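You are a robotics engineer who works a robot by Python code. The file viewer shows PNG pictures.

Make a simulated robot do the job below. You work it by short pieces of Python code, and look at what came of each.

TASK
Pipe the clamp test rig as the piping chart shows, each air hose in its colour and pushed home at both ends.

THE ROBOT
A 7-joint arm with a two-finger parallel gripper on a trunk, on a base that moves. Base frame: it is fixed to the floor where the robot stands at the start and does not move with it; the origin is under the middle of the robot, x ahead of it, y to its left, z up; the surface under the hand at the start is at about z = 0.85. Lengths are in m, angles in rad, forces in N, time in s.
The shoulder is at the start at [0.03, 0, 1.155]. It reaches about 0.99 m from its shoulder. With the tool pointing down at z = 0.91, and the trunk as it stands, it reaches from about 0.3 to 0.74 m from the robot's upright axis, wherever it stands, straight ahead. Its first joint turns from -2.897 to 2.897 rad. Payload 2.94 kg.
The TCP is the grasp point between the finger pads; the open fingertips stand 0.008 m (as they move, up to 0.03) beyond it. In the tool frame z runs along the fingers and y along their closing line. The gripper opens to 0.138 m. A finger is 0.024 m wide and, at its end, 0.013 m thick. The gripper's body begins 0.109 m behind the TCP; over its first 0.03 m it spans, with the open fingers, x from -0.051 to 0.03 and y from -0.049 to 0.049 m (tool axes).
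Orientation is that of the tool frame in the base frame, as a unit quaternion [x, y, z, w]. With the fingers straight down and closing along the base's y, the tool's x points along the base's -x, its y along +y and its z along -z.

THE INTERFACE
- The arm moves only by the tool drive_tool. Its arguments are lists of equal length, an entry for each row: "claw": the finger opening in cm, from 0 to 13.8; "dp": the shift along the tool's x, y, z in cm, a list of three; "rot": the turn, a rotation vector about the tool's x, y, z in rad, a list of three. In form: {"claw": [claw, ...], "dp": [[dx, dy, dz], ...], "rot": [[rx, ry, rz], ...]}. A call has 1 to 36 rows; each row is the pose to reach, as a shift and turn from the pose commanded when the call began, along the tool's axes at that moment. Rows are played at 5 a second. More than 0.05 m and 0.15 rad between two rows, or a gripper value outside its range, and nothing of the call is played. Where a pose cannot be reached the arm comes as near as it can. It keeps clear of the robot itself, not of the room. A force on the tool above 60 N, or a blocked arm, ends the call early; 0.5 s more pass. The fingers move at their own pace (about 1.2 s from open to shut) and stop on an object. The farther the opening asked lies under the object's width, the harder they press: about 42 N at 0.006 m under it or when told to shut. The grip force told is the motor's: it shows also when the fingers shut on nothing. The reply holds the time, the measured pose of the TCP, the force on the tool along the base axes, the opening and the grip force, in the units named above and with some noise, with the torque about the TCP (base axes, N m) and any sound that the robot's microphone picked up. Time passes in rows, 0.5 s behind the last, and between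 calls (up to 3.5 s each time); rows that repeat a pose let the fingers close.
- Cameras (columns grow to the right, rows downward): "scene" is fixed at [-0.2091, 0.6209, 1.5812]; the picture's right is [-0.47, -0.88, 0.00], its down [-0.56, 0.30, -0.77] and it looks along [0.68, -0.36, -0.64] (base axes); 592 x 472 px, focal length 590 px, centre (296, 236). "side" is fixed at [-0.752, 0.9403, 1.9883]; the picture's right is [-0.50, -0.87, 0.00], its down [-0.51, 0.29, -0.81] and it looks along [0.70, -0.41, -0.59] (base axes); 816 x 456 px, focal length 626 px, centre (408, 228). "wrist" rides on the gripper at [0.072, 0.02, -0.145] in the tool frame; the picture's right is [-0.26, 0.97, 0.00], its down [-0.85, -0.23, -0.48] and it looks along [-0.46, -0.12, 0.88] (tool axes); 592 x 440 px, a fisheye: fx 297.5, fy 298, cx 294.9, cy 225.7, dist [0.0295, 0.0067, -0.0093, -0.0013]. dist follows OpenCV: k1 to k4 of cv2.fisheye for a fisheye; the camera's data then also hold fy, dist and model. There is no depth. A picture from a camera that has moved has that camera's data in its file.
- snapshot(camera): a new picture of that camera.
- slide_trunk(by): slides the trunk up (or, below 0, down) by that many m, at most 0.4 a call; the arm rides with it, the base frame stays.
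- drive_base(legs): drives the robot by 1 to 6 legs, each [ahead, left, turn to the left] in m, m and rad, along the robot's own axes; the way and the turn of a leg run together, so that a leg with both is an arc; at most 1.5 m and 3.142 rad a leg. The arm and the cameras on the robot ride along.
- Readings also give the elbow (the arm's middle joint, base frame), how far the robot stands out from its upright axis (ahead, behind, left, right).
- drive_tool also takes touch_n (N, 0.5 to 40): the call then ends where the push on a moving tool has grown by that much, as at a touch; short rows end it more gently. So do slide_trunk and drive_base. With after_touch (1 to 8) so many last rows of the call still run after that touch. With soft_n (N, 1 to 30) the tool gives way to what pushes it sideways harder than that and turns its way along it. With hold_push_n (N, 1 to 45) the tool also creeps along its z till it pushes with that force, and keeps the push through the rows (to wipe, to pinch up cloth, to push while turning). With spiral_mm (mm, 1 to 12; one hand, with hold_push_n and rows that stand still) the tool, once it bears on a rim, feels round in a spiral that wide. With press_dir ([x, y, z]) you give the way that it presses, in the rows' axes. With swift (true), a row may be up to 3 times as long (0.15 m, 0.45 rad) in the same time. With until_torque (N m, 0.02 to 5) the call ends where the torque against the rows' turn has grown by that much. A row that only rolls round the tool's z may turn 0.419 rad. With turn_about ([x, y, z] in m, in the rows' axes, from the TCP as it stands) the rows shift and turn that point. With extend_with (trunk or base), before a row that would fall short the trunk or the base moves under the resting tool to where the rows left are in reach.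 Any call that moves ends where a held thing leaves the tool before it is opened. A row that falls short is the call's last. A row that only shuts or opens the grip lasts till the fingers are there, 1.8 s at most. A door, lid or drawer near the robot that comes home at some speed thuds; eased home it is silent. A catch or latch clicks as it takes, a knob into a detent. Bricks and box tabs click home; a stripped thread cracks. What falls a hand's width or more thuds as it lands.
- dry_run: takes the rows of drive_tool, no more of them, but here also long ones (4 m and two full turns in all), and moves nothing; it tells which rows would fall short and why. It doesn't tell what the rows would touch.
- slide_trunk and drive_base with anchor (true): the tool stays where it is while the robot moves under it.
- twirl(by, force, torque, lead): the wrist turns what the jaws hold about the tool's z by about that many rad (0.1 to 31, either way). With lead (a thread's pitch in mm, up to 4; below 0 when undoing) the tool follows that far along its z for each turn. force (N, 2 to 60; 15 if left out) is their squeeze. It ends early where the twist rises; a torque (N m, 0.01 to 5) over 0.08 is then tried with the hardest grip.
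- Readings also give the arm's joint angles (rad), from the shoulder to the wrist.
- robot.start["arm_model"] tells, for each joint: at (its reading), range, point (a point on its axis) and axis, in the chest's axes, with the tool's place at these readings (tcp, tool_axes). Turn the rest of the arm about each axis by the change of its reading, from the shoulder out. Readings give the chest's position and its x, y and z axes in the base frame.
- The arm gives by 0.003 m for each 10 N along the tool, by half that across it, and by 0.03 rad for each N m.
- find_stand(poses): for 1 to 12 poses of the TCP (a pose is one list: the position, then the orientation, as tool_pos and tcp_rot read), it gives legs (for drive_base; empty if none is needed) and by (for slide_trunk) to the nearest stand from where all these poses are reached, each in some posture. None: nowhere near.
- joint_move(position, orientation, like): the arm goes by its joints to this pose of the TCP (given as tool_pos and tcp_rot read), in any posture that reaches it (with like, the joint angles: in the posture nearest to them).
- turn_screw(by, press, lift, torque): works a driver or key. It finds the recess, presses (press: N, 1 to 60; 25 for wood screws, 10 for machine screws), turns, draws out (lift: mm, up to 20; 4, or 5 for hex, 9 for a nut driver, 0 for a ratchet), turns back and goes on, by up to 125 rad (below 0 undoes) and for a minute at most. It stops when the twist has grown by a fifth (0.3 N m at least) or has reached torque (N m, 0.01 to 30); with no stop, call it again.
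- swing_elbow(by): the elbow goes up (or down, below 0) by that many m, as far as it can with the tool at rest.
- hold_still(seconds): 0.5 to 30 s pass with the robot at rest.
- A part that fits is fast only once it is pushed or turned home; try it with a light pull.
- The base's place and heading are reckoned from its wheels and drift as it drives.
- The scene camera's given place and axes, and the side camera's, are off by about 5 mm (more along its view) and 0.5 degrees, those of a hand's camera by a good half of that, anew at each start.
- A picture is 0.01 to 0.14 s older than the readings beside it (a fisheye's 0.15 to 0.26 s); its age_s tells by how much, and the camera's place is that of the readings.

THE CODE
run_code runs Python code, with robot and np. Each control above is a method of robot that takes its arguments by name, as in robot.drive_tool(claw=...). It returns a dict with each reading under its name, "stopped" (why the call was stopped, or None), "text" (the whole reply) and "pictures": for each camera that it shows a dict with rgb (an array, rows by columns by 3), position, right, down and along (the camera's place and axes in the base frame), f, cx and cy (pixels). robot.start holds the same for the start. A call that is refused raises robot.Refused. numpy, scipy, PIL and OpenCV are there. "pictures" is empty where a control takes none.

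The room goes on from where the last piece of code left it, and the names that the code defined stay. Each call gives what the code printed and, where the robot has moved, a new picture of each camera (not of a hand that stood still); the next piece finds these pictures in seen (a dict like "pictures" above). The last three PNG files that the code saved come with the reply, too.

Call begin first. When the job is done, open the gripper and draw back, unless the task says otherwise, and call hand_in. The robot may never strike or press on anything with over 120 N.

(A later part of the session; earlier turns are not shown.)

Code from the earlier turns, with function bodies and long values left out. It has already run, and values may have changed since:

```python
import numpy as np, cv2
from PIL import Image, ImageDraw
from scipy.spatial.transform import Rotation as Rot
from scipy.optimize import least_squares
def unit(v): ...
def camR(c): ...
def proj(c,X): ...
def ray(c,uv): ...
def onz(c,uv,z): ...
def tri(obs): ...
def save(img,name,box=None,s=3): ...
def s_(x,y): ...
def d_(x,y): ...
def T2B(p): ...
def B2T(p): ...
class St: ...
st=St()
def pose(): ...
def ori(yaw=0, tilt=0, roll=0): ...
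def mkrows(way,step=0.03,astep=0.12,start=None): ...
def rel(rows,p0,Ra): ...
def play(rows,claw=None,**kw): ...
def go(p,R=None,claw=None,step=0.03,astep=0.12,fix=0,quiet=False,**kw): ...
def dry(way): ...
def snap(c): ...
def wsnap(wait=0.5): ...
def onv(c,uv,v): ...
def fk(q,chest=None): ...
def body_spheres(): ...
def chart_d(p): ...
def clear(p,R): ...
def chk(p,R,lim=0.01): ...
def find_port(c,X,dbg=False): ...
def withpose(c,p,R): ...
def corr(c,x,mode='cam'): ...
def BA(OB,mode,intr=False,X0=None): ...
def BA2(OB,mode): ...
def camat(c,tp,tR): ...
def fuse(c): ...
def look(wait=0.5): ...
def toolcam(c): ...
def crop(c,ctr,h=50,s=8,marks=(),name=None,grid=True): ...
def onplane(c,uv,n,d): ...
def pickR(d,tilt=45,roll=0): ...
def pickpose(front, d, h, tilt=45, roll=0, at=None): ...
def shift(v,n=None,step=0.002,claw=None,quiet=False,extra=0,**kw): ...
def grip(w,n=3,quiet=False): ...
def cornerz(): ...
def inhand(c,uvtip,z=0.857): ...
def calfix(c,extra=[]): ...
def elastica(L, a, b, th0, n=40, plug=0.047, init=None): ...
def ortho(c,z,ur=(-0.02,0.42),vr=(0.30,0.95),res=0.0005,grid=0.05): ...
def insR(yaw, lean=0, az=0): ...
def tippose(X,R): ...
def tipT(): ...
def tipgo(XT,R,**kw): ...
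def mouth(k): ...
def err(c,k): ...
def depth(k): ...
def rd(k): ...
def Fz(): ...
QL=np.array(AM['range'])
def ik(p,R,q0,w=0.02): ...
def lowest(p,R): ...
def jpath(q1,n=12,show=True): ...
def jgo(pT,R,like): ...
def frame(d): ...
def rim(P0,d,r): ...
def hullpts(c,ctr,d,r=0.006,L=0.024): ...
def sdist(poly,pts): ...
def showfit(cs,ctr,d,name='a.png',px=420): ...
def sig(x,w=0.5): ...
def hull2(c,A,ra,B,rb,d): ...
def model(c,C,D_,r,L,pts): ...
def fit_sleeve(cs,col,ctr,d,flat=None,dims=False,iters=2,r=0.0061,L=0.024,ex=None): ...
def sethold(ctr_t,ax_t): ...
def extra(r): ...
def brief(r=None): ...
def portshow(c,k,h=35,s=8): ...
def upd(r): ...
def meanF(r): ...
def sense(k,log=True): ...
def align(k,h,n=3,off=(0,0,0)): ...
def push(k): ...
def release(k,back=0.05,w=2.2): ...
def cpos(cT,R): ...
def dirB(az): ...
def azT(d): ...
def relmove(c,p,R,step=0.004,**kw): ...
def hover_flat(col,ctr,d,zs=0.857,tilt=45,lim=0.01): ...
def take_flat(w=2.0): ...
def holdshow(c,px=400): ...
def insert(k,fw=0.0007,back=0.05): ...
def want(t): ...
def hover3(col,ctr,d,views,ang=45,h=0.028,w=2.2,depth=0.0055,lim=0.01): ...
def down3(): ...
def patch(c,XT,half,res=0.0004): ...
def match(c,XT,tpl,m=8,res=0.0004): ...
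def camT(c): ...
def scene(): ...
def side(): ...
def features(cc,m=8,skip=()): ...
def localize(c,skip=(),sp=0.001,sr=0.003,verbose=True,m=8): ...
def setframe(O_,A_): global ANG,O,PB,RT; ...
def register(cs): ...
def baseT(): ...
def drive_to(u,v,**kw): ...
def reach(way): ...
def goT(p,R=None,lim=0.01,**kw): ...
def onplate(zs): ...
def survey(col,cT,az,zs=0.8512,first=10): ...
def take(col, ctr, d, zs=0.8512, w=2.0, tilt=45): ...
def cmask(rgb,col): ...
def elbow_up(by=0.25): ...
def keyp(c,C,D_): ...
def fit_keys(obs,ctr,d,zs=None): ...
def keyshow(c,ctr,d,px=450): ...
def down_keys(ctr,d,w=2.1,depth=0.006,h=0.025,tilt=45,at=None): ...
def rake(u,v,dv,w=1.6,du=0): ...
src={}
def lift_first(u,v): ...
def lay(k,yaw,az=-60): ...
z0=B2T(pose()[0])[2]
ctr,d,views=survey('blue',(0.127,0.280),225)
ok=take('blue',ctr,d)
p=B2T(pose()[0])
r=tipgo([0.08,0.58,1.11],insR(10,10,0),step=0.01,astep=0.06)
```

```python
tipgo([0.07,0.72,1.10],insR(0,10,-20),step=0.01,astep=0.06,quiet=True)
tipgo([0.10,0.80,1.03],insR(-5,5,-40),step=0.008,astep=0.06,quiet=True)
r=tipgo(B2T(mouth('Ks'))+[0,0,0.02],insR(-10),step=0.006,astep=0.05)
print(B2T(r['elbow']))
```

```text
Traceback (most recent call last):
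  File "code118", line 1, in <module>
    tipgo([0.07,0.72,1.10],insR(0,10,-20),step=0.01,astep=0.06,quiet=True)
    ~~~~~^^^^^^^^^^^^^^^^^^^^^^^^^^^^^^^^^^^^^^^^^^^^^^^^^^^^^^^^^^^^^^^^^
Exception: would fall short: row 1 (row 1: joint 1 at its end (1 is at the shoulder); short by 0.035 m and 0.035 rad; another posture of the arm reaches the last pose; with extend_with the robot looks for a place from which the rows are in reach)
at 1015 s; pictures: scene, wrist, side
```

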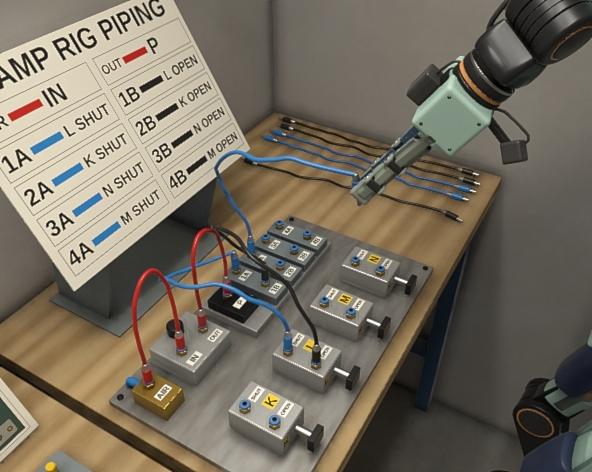

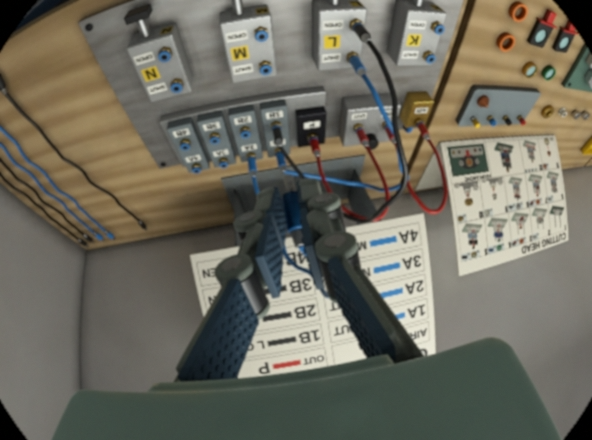

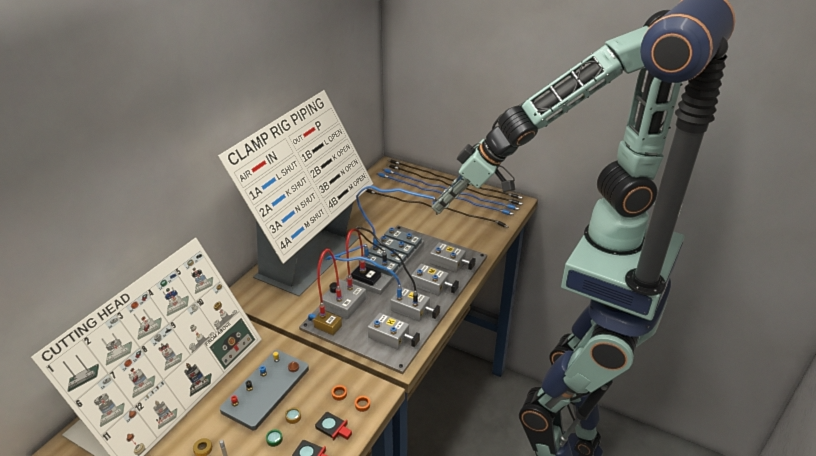

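```python
am=robot.start['arm_model']
print([np.round(j['range'],2) for j in am['joints']] if isinstance(am,dict) and 'joints' in am else am)
def tw(*wps):
    return reach([tippose(T2B(X),R) for X,R in wps])
mk=B2T(mouth('Ks'))
for y1,l1,y2,y3 in ((10,10,5,0),(20,10,10,0),(20,0,10,0),(10,20,5,0),(0,25,0,0),(30,10,20,10)):
    print(y1,l1,y2,y3,tw(([0.08,0.72,1.10],insR(y1,l1,y1)),([0.11,0.80,1.03],insR(y2,5,y2)),(mk+[0,0,0.02],insR(y3)),(mk+[0,0,-0.02],insR(y3))))
```

```text
{'at': [-0.17663, 0.09338, -0.10716, 1.88077, 0.011, 1.16815, 0.06562], 'range': [[-2.86234, 2.86234], [-1.46608, 2.05949], [-2.56563, 2.56563], [0.03491, 2.56563], [-2.86234, 2.86234], [-2.00713, 2.00713], [-3.00197, 3.00197]], 'point': [[0.03, 0.0, -0.14], [0.03, 0.0, 0.0], [0.0399, 0.0018, 0.1075], [0.097, 0.0082, 0.3553], [0.2132, 0.0163, 0.3428], [0.4317, 0.0306, 0.2495], [0.4317, 0.0306, 0.1795]], 'axis': [[0.0, 0.0, -1.0], [-0.1758, 0.9844, 0.0], [0.0918, 0.0164, 0.9956], [-0.0699, 0.9975, -0.01], [0.918, 0.0604, -0.392], [-0.0656, 0.9978, 0.0001], [-0.0001, 0.0001, -1.0]], 'slides': [False, False, False, False, False, False, False], 'tcp': [0.4316, 0.0307, -0.0225], 'tool_axes': [[-1.0, 0.0, 0.0001], [0.0, 1.0, 0.0001], [-0.0001, 0.0001, -1.0]]}
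10 10 5 0 would fall short: row 1, 2, 3, 4 (row 1: joint 1 at its end (1 is at the shoulder); short by 0.025 m and 0.017 rad; another posture of the arm reaches the last pose; with extend_with the robot looks for a place from which the rows are in reach)
20 10 10 0 would fall short: row 2, 3, 4 (row 2: joint 1 at its end (1 is at the shoulder); short by 0.11 m and 0.175 rad; another posture of the arm reaches the last pose; with extend_with the robot looks for a place from which the rows are in reach)
20 0 10 0 would fall short: row 2, 3, 4 (row 2: joint 1 at its end (1 is at the shoulder); short by 0.111 m and 0.192 rad; another posture of the arm reaches the last pose; with extend_with the robot looks for a place from which the rows are in reach)
10 20 5 0 would fall short: row 1, 2, 3, 4 (row 1: joint 1 at its end (1 is at the shoulder); short by 0.029 m and 0.035 rad; another posture of the arm reaches the last pose; with extend_with the robot looks for a place from which the rows are in reach)
0 25 0 0 would fall short: row 1, 2, 3, 4 (row 1: joint 1 at its end (1 is at the shoulder); short by 0.045 m and 0.087 rad; another posture of the arm reaches the last pose; with extend_with the robot looks for a place from which the rows are in reach)
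30 10 20 10 would fall short: row 2, 3, 4 (row 2: joint 1 at its end (1 is at the shoulder); short by 0.087 m and 0.14 rad; another posture of the arm reaches the last pose; with extend_with the robot looks for a place from which the rows are in reach)
at 1015 s; pictures: scene, wrist, side
```

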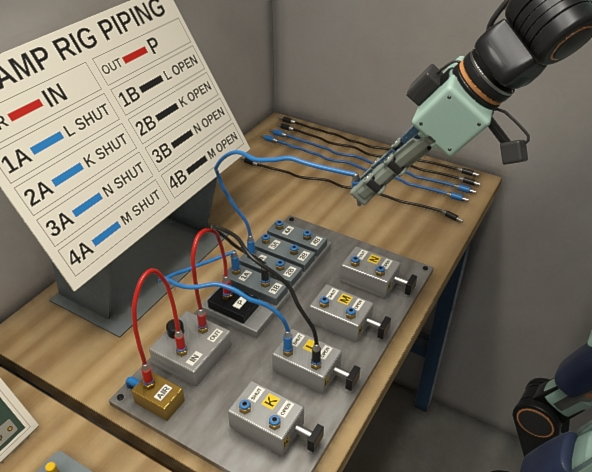

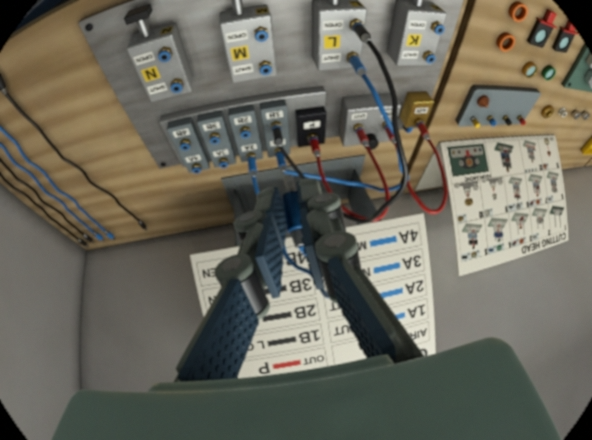

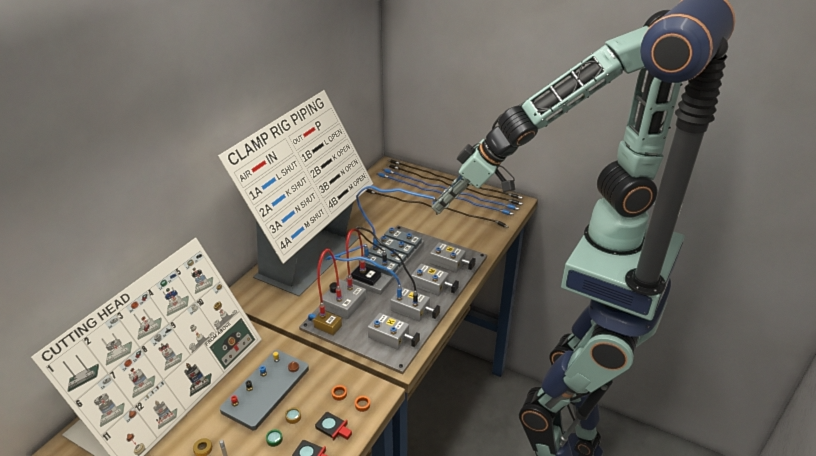

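```python
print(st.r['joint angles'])
for name,w in dict(
 a=[([0.15,0.60,1.11],insR(10,10,0)),([0.15,0.74,1.11],insR(5,10,0)),([0.125,0.80,1.05],insR(0,5,0)),(mk+[0,0,0.02],insR(0))],
 b=[([0.15,0.60,1.11],insR(20,20,20)),([0.15,0.74,1.11],insR(20,20,20)),([0.125,0.80,1.05],insR(10,5,0)),(mk+[0,0,0.02],insR(0))],
 c=[([0.18,0.60,1.11],insR(20,20,20)),([0.18,0.78,1.11],insR(20,20,20)),([0.125,0.80,1.02],insR(20,5,0)),(mk+[0,0,0.02],insR(15))],
 d=[([0.08,0.58,1.06],insR(10,10,0)),([0.06,0.72,1.06],insR(10,10,0)),([0.11,0.80,1.02],insR(10,5,0)),(mk+[0,0,0.02],insR(0))],
 ).items():
    print(name,tw(*w))
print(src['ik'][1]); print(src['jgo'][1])
```

```text
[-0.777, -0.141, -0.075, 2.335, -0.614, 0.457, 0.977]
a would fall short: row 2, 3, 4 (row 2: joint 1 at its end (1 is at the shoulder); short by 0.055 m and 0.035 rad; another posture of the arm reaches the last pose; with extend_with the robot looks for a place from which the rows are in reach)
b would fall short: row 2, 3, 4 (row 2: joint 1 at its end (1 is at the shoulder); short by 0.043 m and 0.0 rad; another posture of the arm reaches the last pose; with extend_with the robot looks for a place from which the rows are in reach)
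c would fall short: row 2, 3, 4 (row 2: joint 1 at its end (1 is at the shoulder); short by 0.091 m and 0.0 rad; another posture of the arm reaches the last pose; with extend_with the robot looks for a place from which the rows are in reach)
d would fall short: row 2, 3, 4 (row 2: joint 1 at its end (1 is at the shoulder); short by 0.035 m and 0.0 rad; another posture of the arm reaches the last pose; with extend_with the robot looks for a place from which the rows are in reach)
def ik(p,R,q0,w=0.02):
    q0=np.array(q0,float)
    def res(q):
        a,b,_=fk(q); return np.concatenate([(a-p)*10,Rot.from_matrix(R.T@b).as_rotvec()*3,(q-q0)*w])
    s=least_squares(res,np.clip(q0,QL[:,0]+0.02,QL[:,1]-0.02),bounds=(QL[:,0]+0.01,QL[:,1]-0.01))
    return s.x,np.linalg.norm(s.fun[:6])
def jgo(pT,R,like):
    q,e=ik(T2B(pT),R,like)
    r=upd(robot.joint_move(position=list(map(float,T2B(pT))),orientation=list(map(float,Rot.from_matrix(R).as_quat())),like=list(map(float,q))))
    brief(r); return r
at 1015 s; pictures: scene, wrist, side
```

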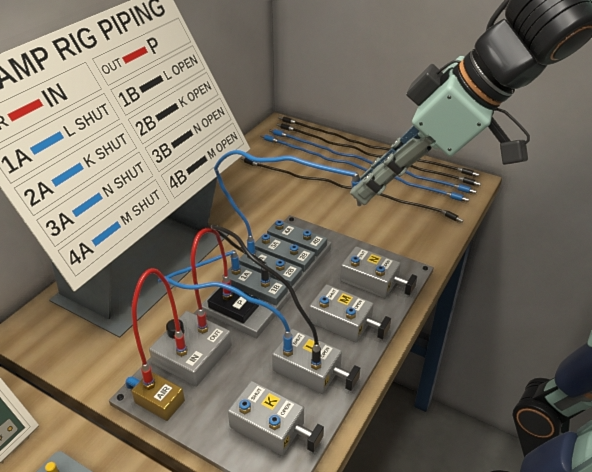

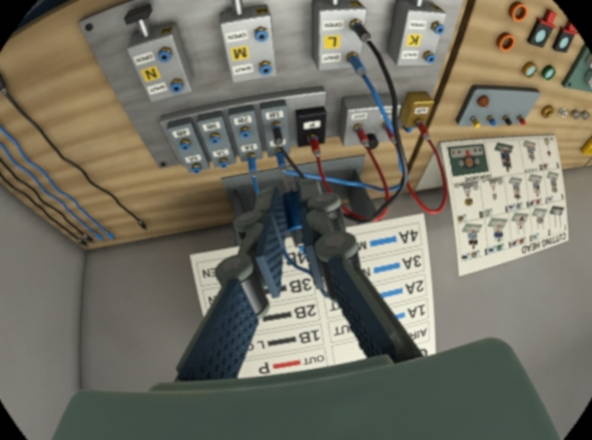

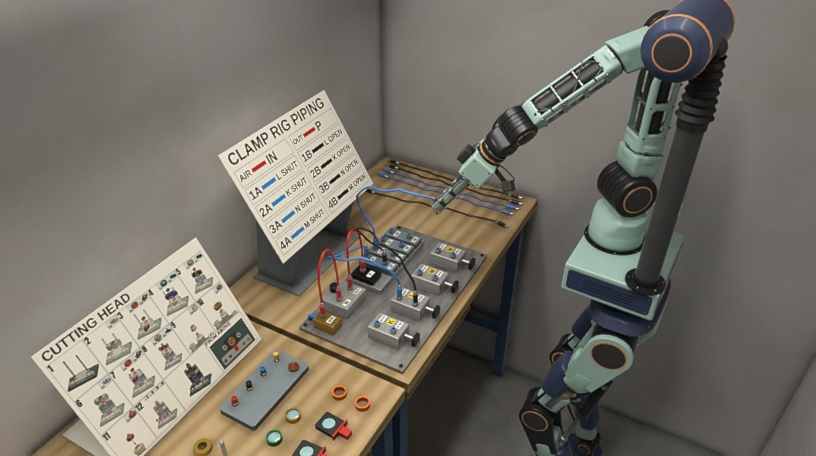

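```python
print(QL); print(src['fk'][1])
q=np.array(st.r['joint angles'])
for X,R in (([0.08,0.58,1.11],insR(10,10,0)),([0.08,0.72,1.10],insR(10,10,0)),(mk+[0,0,0.02],insR(0)),(mk+[0,0,0.02],insR(15))):
    p,R=tippose(T2B(X),R)
    for q1 in (-0.2,-0.5,-0.8,-1.2):
        def res(z):
            a,b,_=fk(np.r_[q1,z]); return np.concatenate([(a-p)*10,Rot.from_matrix(R.T@b).as_rotvec()*3])
        s=least_squares(res,[0.2,-0.6,2.2,0.0,0.5,0.0],bounds=(QL[1:,0],QL[1:,1]))
        print(np.round(X,2),q1,s.x.round(2),round(s.cost,5),B2T(fk(np.r_[q1,s.x])[2][3]).round(2) if True else '')
```

```text
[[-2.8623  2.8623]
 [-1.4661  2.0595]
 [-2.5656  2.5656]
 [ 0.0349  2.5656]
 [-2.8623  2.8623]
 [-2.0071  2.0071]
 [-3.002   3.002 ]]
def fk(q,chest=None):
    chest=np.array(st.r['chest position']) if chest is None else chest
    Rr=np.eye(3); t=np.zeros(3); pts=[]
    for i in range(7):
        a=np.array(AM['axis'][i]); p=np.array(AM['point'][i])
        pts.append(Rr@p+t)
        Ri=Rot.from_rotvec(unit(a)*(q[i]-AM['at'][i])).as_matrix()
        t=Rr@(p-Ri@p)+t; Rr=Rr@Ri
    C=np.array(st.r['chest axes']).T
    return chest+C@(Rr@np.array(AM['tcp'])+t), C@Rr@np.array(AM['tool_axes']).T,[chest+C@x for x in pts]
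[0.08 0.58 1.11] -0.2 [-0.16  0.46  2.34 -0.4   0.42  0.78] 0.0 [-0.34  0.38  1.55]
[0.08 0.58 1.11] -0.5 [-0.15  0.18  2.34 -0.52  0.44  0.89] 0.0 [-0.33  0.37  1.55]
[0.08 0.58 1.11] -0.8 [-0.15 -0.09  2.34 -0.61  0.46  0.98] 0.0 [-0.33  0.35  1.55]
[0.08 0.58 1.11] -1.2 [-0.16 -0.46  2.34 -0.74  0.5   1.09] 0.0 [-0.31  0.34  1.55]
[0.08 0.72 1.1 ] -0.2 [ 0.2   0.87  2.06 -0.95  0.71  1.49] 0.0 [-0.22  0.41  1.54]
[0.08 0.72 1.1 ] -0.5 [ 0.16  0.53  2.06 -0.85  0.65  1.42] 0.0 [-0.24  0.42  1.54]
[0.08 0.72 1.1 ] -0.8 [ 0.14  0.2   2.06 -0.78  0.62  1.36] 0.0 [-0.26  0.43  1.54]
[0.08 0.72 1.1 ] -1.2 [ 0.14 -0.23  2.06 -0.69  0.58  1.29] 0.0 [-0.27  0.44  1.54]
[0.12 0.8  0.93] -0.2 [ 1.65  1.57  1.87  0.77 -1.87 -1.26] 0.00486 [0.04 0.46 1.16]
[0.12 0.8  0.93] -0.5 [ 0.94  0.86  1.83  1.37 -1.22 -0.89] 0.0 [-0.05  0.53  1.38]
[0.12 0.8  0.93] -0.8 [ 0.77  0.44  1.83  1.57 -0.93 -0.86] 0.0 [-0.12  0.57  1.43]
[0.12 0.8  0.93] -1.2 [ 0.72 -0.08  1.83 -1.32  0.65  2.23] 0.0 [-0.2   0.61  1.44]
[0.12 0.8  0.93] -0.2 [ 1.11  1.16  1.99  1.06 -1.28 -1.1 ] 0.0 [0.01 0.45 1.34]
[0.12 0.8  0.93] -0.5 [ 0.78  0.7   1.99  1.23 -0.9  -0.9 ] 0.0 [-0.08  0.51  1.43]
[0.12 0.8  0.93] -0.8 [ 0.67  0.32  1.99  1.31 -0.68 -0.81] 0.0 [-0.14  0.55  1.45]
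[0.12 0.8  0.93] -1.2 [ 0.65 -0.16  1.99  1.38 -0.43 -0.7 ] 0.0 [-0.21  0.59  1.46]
at 1015 s; pictures: none, as the robot has not moved
```

```python
p,R=pose()
r=jgo(B2T(p),R,[-0.2,-0.16,0.46,2.34,-0.4,0.42,0.78])
print(tw(([0.08,0.72,1.10],insR(10,10,0)),([0.11,0.80,1.03],insR(5,5,0)),(mk+[0,0,0.02],insR(0)),(mk+[0,0,-0.02],insR(0))))
```

```text
Traceback (most recent call last):
  File "code122", line 2, in <module>
    r=jgo(B2T(p),R,[-0.2,-0.16,0.46,2.34,-0.4,0.42,0.78])
Refused: it found no way there; nothing moved
at 1015 s; pictures: scene, wrist, side
```

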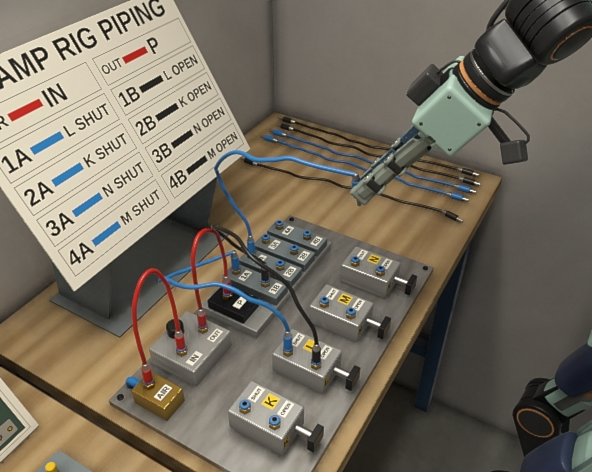

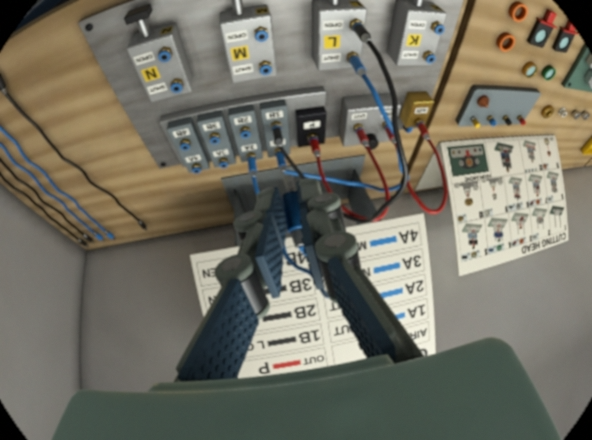

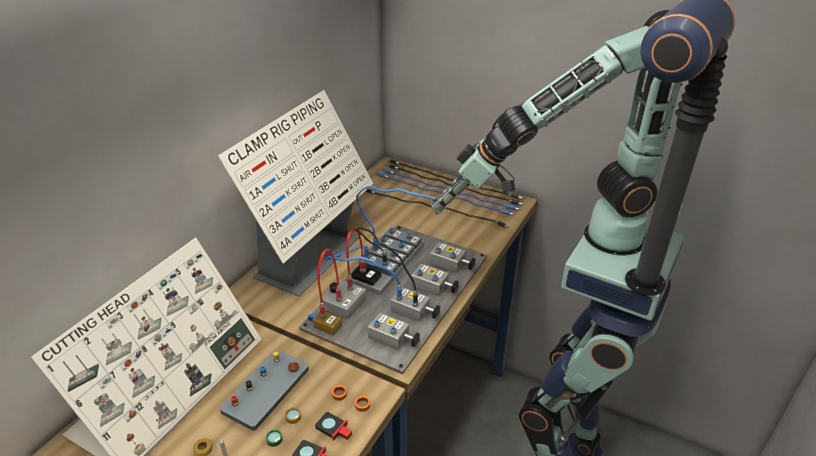

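```python
tail=[([0.15,0.74,1.10],insR(10,15,10)),([0.125,0.80,1.05],insR(5,5,0)),(mk+[0,0,0.02],insR(0)),(mk+[0,0,-0.02],insR(0))]
for name,w in dict(
 a=[([0.10,0.45,1.07],insR(20,10,20)),([0.17,0.45,1.05],insR(20,20,20)),([0.18,0.60,1.09],insR(20,20,20))],
 b=[([0.12,0.50,1.05],insR(20,15,20)),([0.18,0.60,1.09],insR(20,20,20))],
 c=[([0.13,0.57,1.05],insR(10,15,10)),([0.17,0.62,1.09],insR(15,20,20))],
 d=[([0.16,0.55,1.08],insR(10,20,10)),([0.17,0.62,1.09],insR(15,20,20))],
 e=[([0.16,0.62,1.10],insR(10,20,10))],
 ).items():
    print(name,tw(*(w+tail)))
    q=np.array(st.r['joint angles'])
    for X,R in w+tail[:1]:
        q,e=ik(*tippose(T2B(X),R),q); print('   ',q.round(2))
```

```text
a would fall short: row 5 (row 5: the arm would meet the robot's body; short by 0.03 m and 0.07 rad; another posture of the arm reaches the last pose; with extend_with the robot looks for a place from which the rows are in reach)
    [-1.25 -0.31 -0.98  2.48 -0.59  0.27  0.34]
    [-0.72  0.17 -0.61  2.14  0.45  0.49 -0.62]
    [-1.09  0.26 -0.67  1.91  0.23  0.61 -0.08]
    [-1.54  0.45 -0.87  1.75  0.11  0.64  0.51]
b would fall short: row 3, 4, 5, 6 (row 3: joint 1 at its end (1 is at the shoulder); short by 0.056 m and 0.087 rad; another posture of the arm reaches the last pose; with extend_with the robot looks for a place from which the rows are in reach)
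    [-0.59 -0.   -0.27  2.35  0.15  0.28 -0.21]
    [-0.75  0.22 -0.27  1.91  0.03  0.59  0.08]
    [-1.21  0.35 -0.42  1.75 -0.25  0.65  0.79]
c would fall short: row 3, 4, 5, 6 (row 3: joint 1 at its end (1 is at the shoulder); short by 0.061 m and 0.052 rad; another posture of the arm reaches the last pose; with extend_with the robot looks for a place from which the rows are in reach)
    [-0.66  0.1  -0.09  2.23 -0.47  0.36  0.76]
    [-0.59  0.22  0.02  1.89 -0.26  0.63  0.46]
    [-0.89  0.33 -0.03  1.75 -0.47  0.69  0.95]
d would fall short: row 3, 4, 5, 6 (row 3: joint 1 at its end (1 is at the shoulder); short by 0.061 m and 0.052 rad; another posture of the arm reaches the last pose; with extend_with the robot looks for a place from which the rows are in reach)
    [-0.52  0.13 -0.05  2.04 -0.18  0.55  0.38]
    [-0.62  0.22 -0.02  1.89 -0.24  0.63  0.45]
    [-0.92  0.33 -0.07  1.75 -0.45  0.69  0.94]
e would fall short: row 2, 3, 4, 5 (row 2: joint 1 at its end (1 is at the shoulder); short by 0.061 m and 0.052 rad; another posture of the arm reaches the last pose; with extend_with the robot looks for a place from which the rows are in reach)
    [-0.62  0.19  0.    1.9  -0.27  0.66  0.58]
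    [-0.89  0.33 -0.03  1.75 -0.47  0.69  0.95]
at 1015 s; pictures: scene, wrist, side
```

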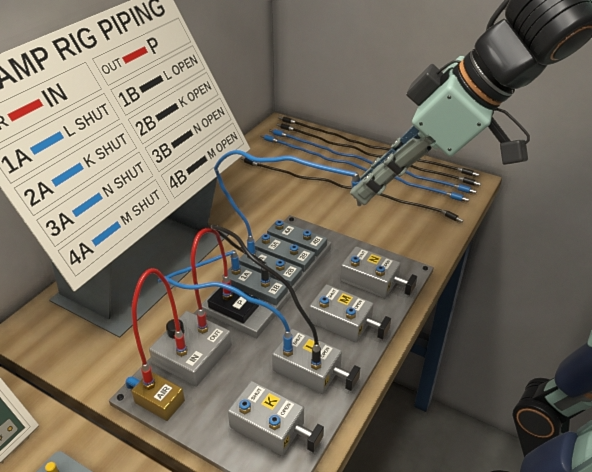

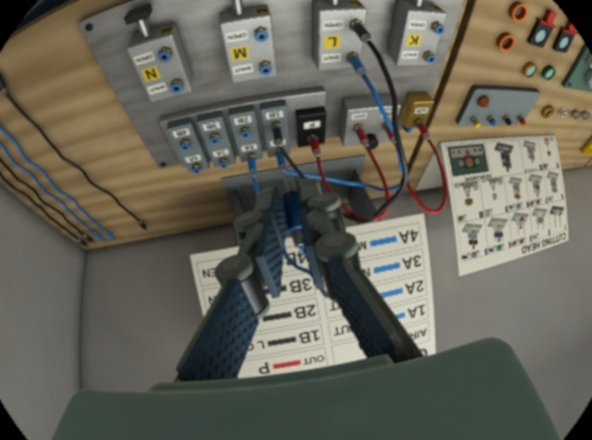

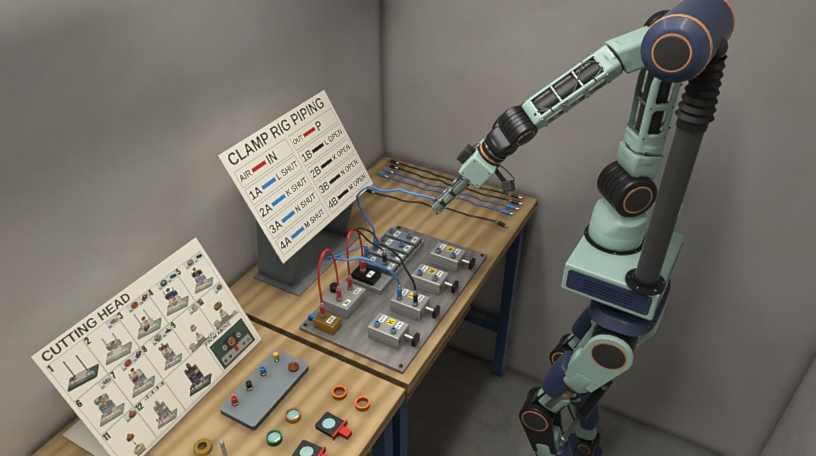

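```python
print(B2T([0,0,0]))
tipgo([0.13,0.56,1.11],insR(10,15,10),step=0.01,astep=0.06)
drive_to(-0.36,0.53)
c=look(); register([c]); print(baseT(),tipT())
c=localize(look())
```

```text
[-0.306   0.5278  0.0004]
t 1017.9 T [0.119 0.557 1.153] zT [ 0.49  0.08 -0.87] F [-1.2 -0.3 -0.8] w 0.0125 g 41.5 q [-1.52 -0.02 -0.96  2.15 -0.36  0.53  0.61] 
t 1020.0 T [0.105 0.716 1.152] zT [ 0.49  0.09 -0.87] F [-0.1  0.4  0.2] w 0.0125 g 42.2 q [-1.52 -0.02 -0.96  2.15 -0.36  0.53  0.61] 
base (array([-0.3592,  0.5265]), np.float64(-2.3516067078120333))
reg 8 [0.7 1.2 1.7 0. ] med 0.05
reg 17 [ 0.1  0.1  0.9 -0. ] med 0.09
reg 17 [ 0. -0. -0. -0.] med 0.09
(array([-0.3607,  0.5273]), np.float64(-2.499170545638968)) [0.1146 0.7168 1.1094]
loc [ 0.  -0.1  0.1] [ 1.  -0.1  0.7] 17 median err 0.13
at 1021 s; pictures: scene, wrist, side
```

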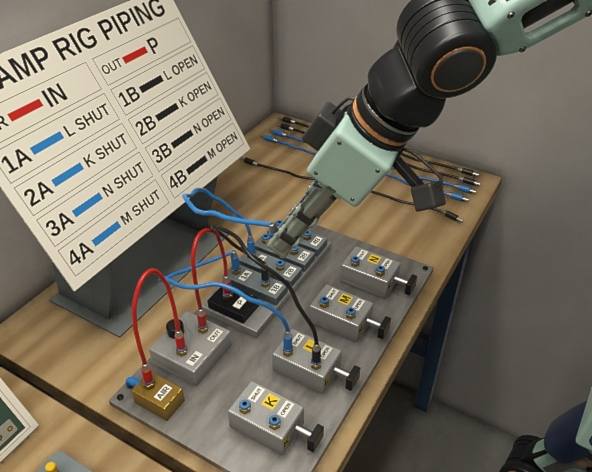

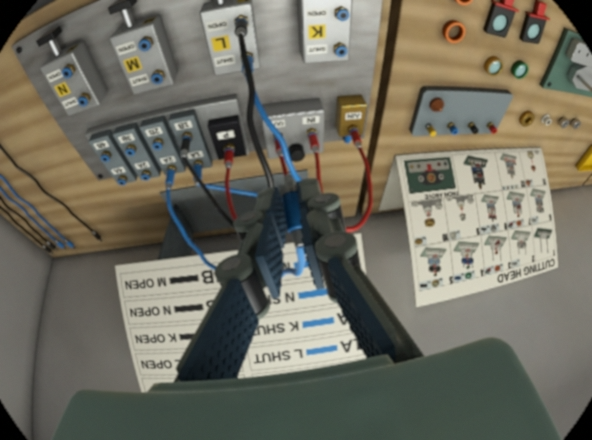

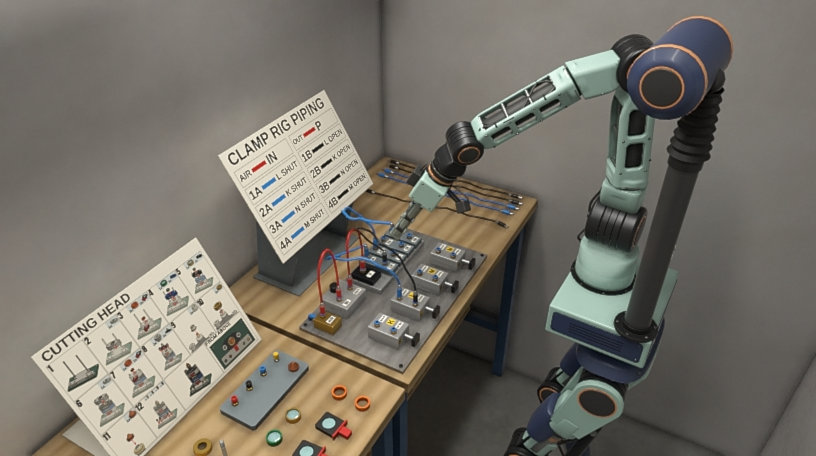

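```python
mk=B2T(mouth('Ks'))
for y in (0,10,-15):
    print(y,tw(([0.115,0.80,1.08],insR(y,10,0)),([0.12,0.80,1.0],insR(y,0,0)),(mk+[0,0,0.02],insR(y)),(mk+[0,0,-0.02],insR(y))))
print(tw(([0.16,0.72,1.11],insR(10,15,10)),([0.15,0.80,1.08],insR(0,10,0)),([0.12,0.80,1.0],insR(0,0,0)),(mk+[0,0,0.02],insR(0)),(mk+[0,0,-0.02],insR(0))))
```

```text
0 would fall short: row 2, 3, 4 (row 2: joint 1 at its end (1 is at the shoulder); short by 0.042 m and 0.087 rad; another posture of the arm reaches the last pose; with extend_with the robot looks for a place from which the rows are in reach)
10 every row is in reach
-15 would fall short: row 1, 2, 3, 4 (row 1: joint 1 at its end (1 is at the shoulder); short by 0.024 m and 0.105 rad; another posture of the arm reaches the last pose; with extend_with the robot looks for a place from which the rows are in reach)
would fall short: row 3, 4, 5 (row 3: joint 1 at its end (1 is at the shoulder); short by 0.047 m and 0.087 rad; another posture of the arm reaches the last pose; with extend_with the robot looks for a place from which the rows are in reach)
at 1021 s; pictures: scene, wrist, side
```

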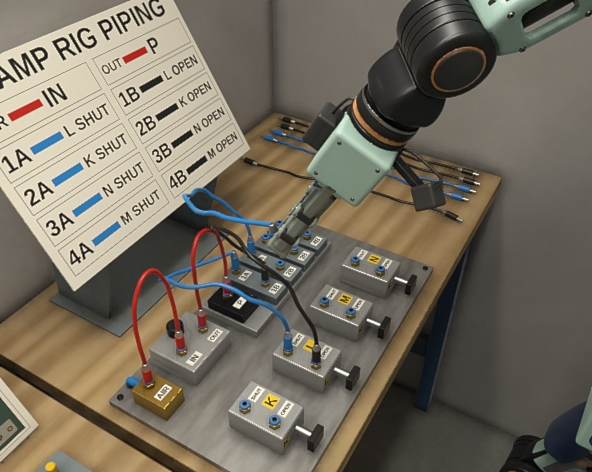

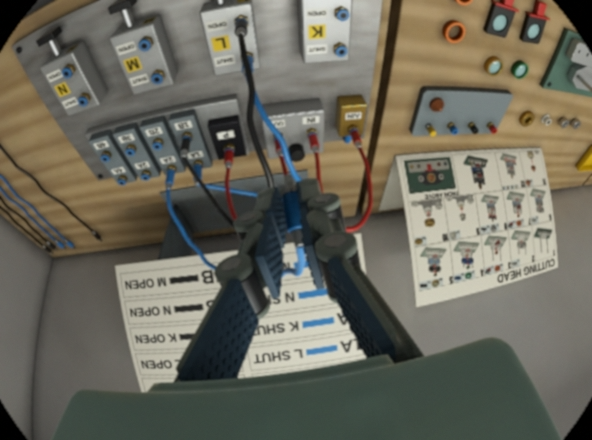

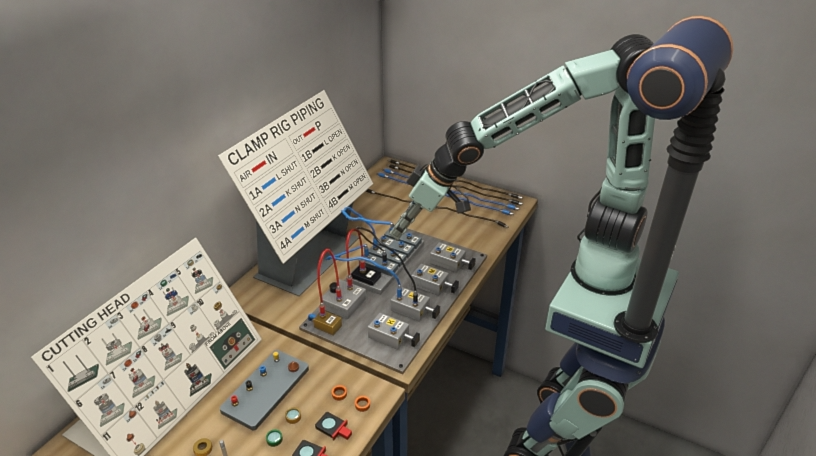

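```python
p,R=tippose(T2B([0.13,0.76,1.11]),insR(5,15,10))
q,e=ik(p,R,[-0.6,0.15,0.0,2.05,-0.4,0.55,0.7]); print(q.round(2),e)
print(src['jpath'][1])
try:
    r=jgo(B2T(p),R,q)
except Exception as ex: print(ex)
for y in (0,10,-15):
    print(y,tw(([0.12,0.80,1.06],insR(y,10,0)),([0.12,0.80,1.0],insR(y,0,0)),(mk+[0,0,0.02],insR(y)),(mk+[0,0,-0.02],insR(y))))
```

```text
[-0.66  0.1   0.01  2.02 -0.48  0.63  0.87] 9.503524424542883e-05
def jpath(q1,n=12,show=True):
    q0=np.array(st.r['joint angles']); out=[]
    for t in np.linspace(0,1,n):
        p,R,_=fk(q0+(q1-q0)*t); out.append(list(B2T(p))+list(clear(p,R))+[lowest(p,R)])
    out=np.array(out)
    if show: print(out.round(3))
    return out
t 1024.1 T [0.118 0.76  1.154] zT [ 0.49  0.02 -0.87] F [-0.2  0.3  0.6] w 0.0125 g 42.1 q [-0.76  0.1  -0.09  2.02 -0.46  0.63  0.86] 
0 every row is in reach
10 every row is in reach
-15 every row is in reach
at 1024 s; pictures: scene, wrist, side
```

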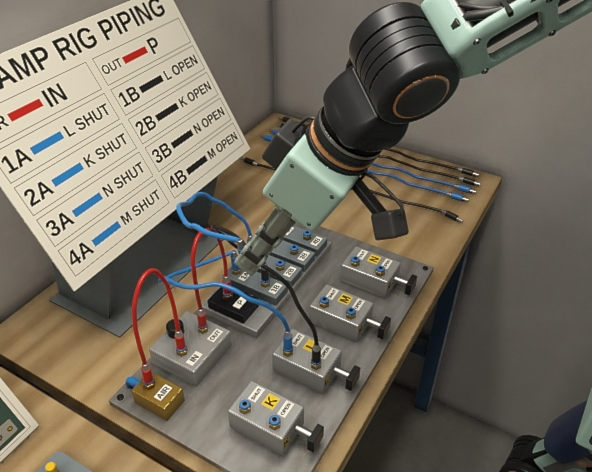

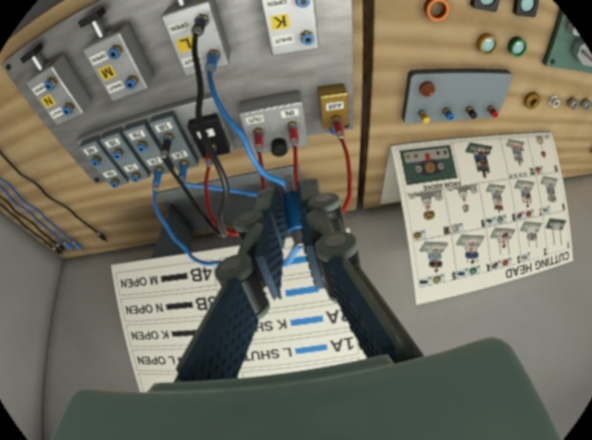

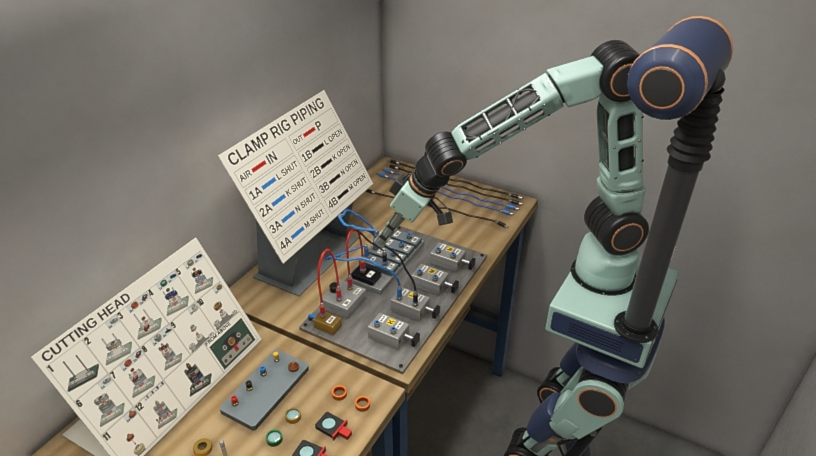

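```python
tipgo([0.12,0.80,1.06],insR(0,10,0),step=0.008,astep=0.05,quiet=True)
tipgo([0.12,0.80,1.0],insR(-5,0,0),step=0.008,astep=0.05,quiet=True)
r=tipgo(mk+[0,0,0.02],insR(-5),step=0.006,astep=0.05)
print(B2T(r['elbow']))
```

```text
t 1031.2 T [0.102 0.804 0.975] zT [ 0.7  -0.06 -0.71] F [-0.4  0.3  0.5] w 0.0125 g 41.9 q [-1.05  0.55 -0.14  2.21 -1.73  0.56  2.61] 
[-0.2072  0.7078  1.4793]
at 1031 s; pictures: scene, wrist, side
```

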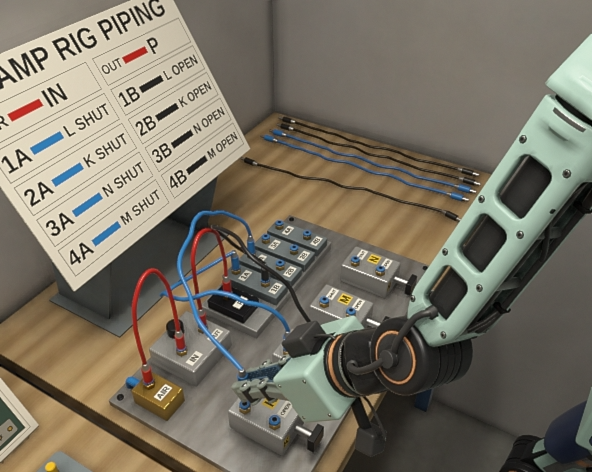

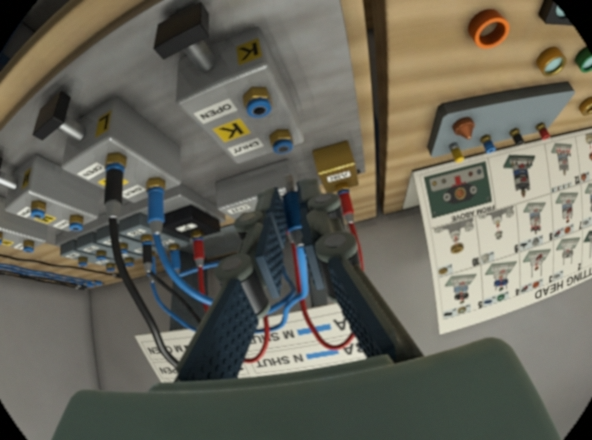

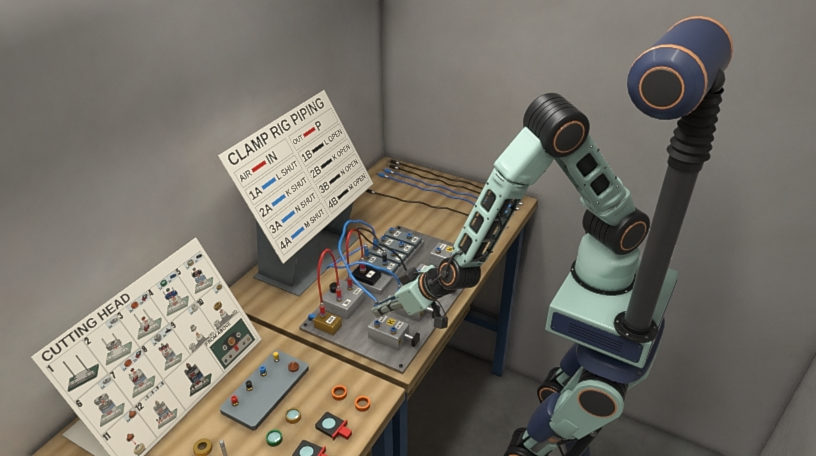

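```python
R=insR(-5); p,_=tippose(mouth('Ks')+[0,0,-0.022],R)
t=reach([(p,R),(p-R[:,2]*0.05,R)]); print(t)
if 'every row' in t:
    ok=insert('Ks',fw=0.0); print(ok)
```

```text
every row is in reach
align [-0.8 -1.  15.6] axis [-0.001  0.003 -1.   ] ['Mo', 'Ms', 'Ko', '3B', 'lAIR', 'lP']
align [-0.5 -0.6 -0.4] axis [-0.002  0.004 -1.   ] ['Ms', 'Ko', 'lP']
align [-0.5 -0.5 -0.2] axis [-0.002  0.004 -1.   ] ['Ms', 'Ko', 'lP']
  d(1.0 1.0 -1.6) F(0.1 -0.4 0.1);  d(0.6 1.4 -3.3) F(-0.8 0.4 1.8);  d(0.1 1.1 -4.0) F(-0.2 -0.2 1.8);  d(-0.5 0.6 -5.3) F(-1.8 -0.9 4.0);  d(-0.2 0.9 -5.4) F(-0.7 -0.6 5.9);  d(-0.3 0.8 -7.9) F(-0.5 -0.2 5.3);  d(-0.2 1.7 -8.4) F(-0.8 -0.3 8.0);  d(-0.6 1.4 -8.6) F(-0.7 -0.0 9.6);  d(-0.4 1.1 -10.2) F(-1.7 -0.5 12.5);  d(-1.3 1.3 -10.8) F(-2.1 -0.8 16.2);   SOUND 1048.5 heard: snap
  d(0.3 1.5 -14.0) F(0.5 0.6 11.5);  d(-1.1 0.7 -15.1) F(-0.4 0.7 14.5);  d(-0.3 0.7 -15.4) F(-0.7 0.3 19.0);  d(-1.0 1.1 -15.5) F(-1.1 -0.0 22.3);
snapped True depth -15.5
  d(-1.1 0.6 -14.9) F(2.1 1.0 2.0);  d(-1.7 0.5 -15.2) F(0.8 0.4 0.5);  d(-0.5 0.8 -14.7) F(2.5 0.8 -5.1);
pull -5.12 depth -14.7 OK
t 1060.6 T [0.069 0.807 0.973] zT [ 0.7  -0.06 -0.71] F [ 0.2  0.2 -0.3] w 0.0216 g 0.0 q [-1.1   0.52 -0.1   2.27 -1.7   0.62  2.65] 
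True
at 1061 s; pictures: scene, wrist, side, a.png
```

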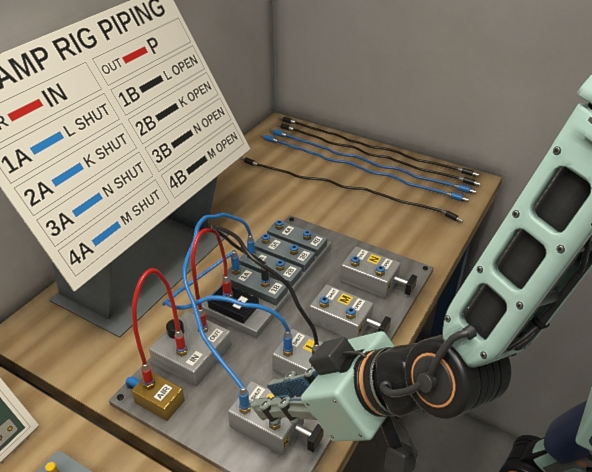

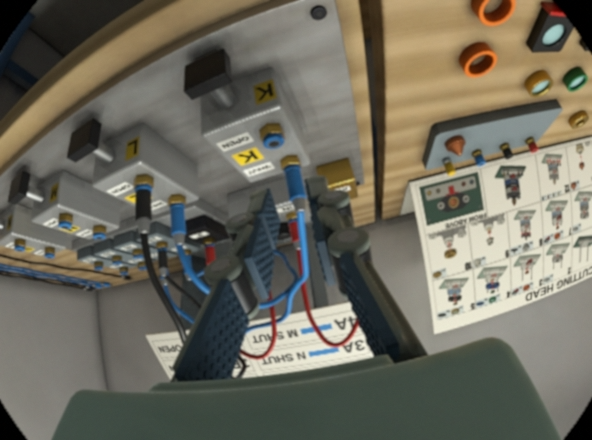

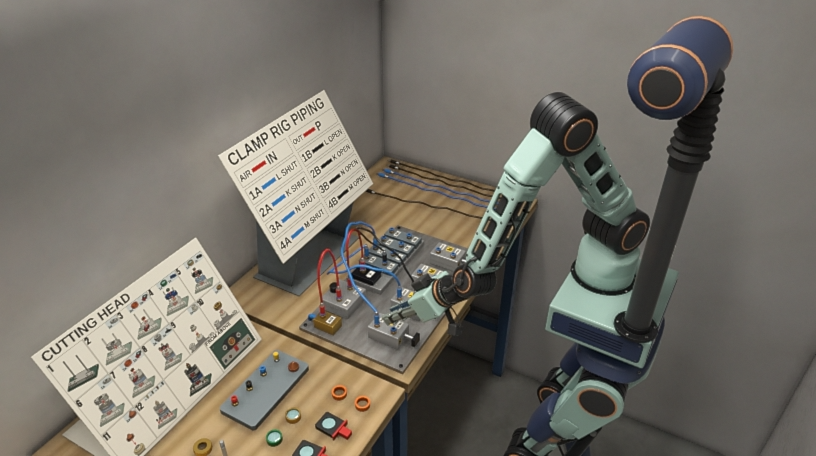

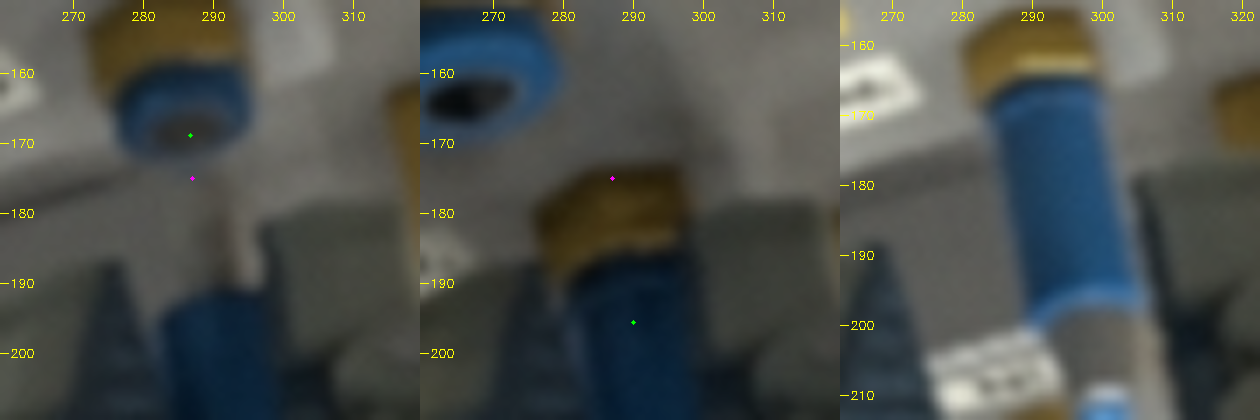

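```python
w=[([0.05,0.81,1.06],ori(0,25)),([0.12,0.79,1.15],ori(0,5)),([0.14,0.50,1.15],ori(0,-5)),([0.08,0.24,1.0],ori(-10,-20))]
print(reach([(T2B(a),b) for a,b in w]))
for a,b in w:
    r=goT(a,b,step=0.015,astep=0.07)
c=localize(look())
Image.fromarray(ortho(c,0.857,(-0.02,0.3),(0.0,0.37),0.0006)).save('a.png')
```

```text
every row is in reach
t 1062.7 T [0.048 0.81  1.062] zT [ 0.42  0.   -0.91] F [-0.7 -0.3  0. ] w 0.0216 g 0.1 q [-0.75  0.23  0.13  2.13 -0.67  0.57  1.36] 
t 1064.7 T [0.12  0.79  1.148] zT [ 0.08 -0.   -1.  ] F [0.1 0.5 0.3] w 0.0216 g 0.0 q [-0.43  0.38  0.22  1.57 -0.14  1.14  0.65] 
t 1069.1 T [0.141 0.5   1.151] zT [-0.08  0.   -1.  ] F [ 0.2 -0.2  0.2] w 0.0216 g 0.3 q [ 0.06  0.34  0.06  1.6  -0.02  1.28 -0.04] 
t 1073.7 T [0.079 0.239 1.   ] zT [-0.34  0.06 -0.94] F [ 0.5  0.5 -0.8] w 0.0216 g 0.0 q [ 0.43  0.78 -0.11  1.4  -0.06  1.3  -0.36] 
loc [ 1.8 -0.4 -0.4] [-0.6 -1.1 -1.8] 9 median err 0.20
at 1074 s; pictures: scene, wrist, side, a.png
```

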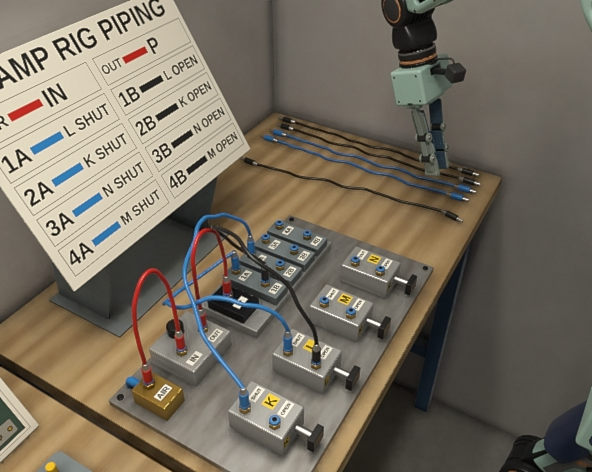

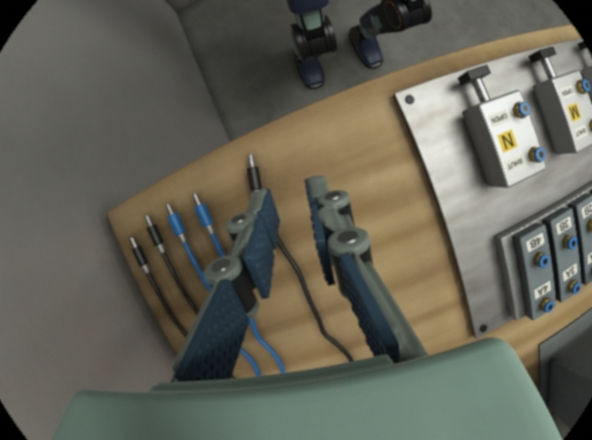

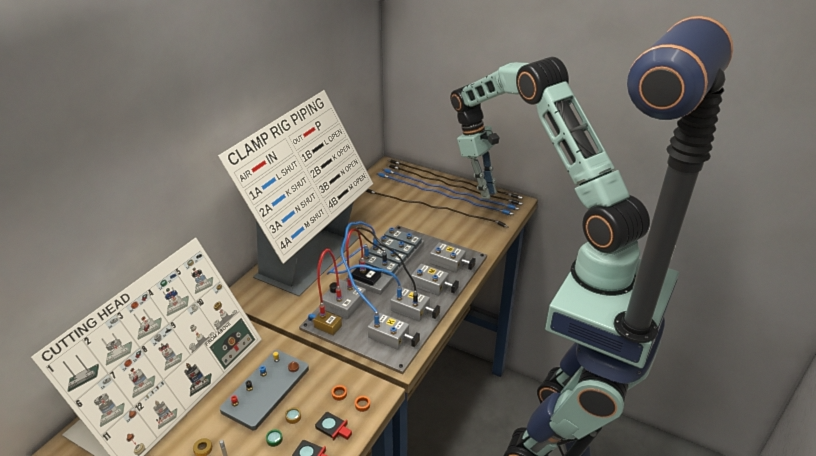

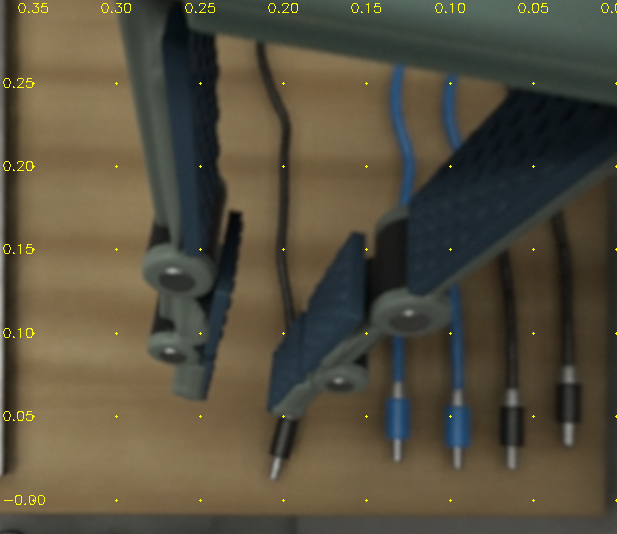

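```python
ctr,d=hover_flat('black',T2B([0.037,0.199,0.857]),dirB(165))
ok=take_flat(); print(ok)
```

```text
fit [0.0382 0.2001 0.8573] az 166.4 rms 0.33 move [ 1.2 -0.4 -4.1]
touch True corner over surface 0.0 mm
in tool [-0.006  -0.0005  0.0247] [0.7035 0.0204 0.7105] rms 0.39
t 1084.2 T [0.052 0.197 0.878] zT [-0.69  0.17 -0.7 ] F [-0.1 -0.6  1.1] w 0.0128 g 41.5 q [ 0.48  1.41 -0.16  0.69 -0.11  1.79 -0.36] 
True
at 1085 s; pictures: scene, wrist, side, a.png
```

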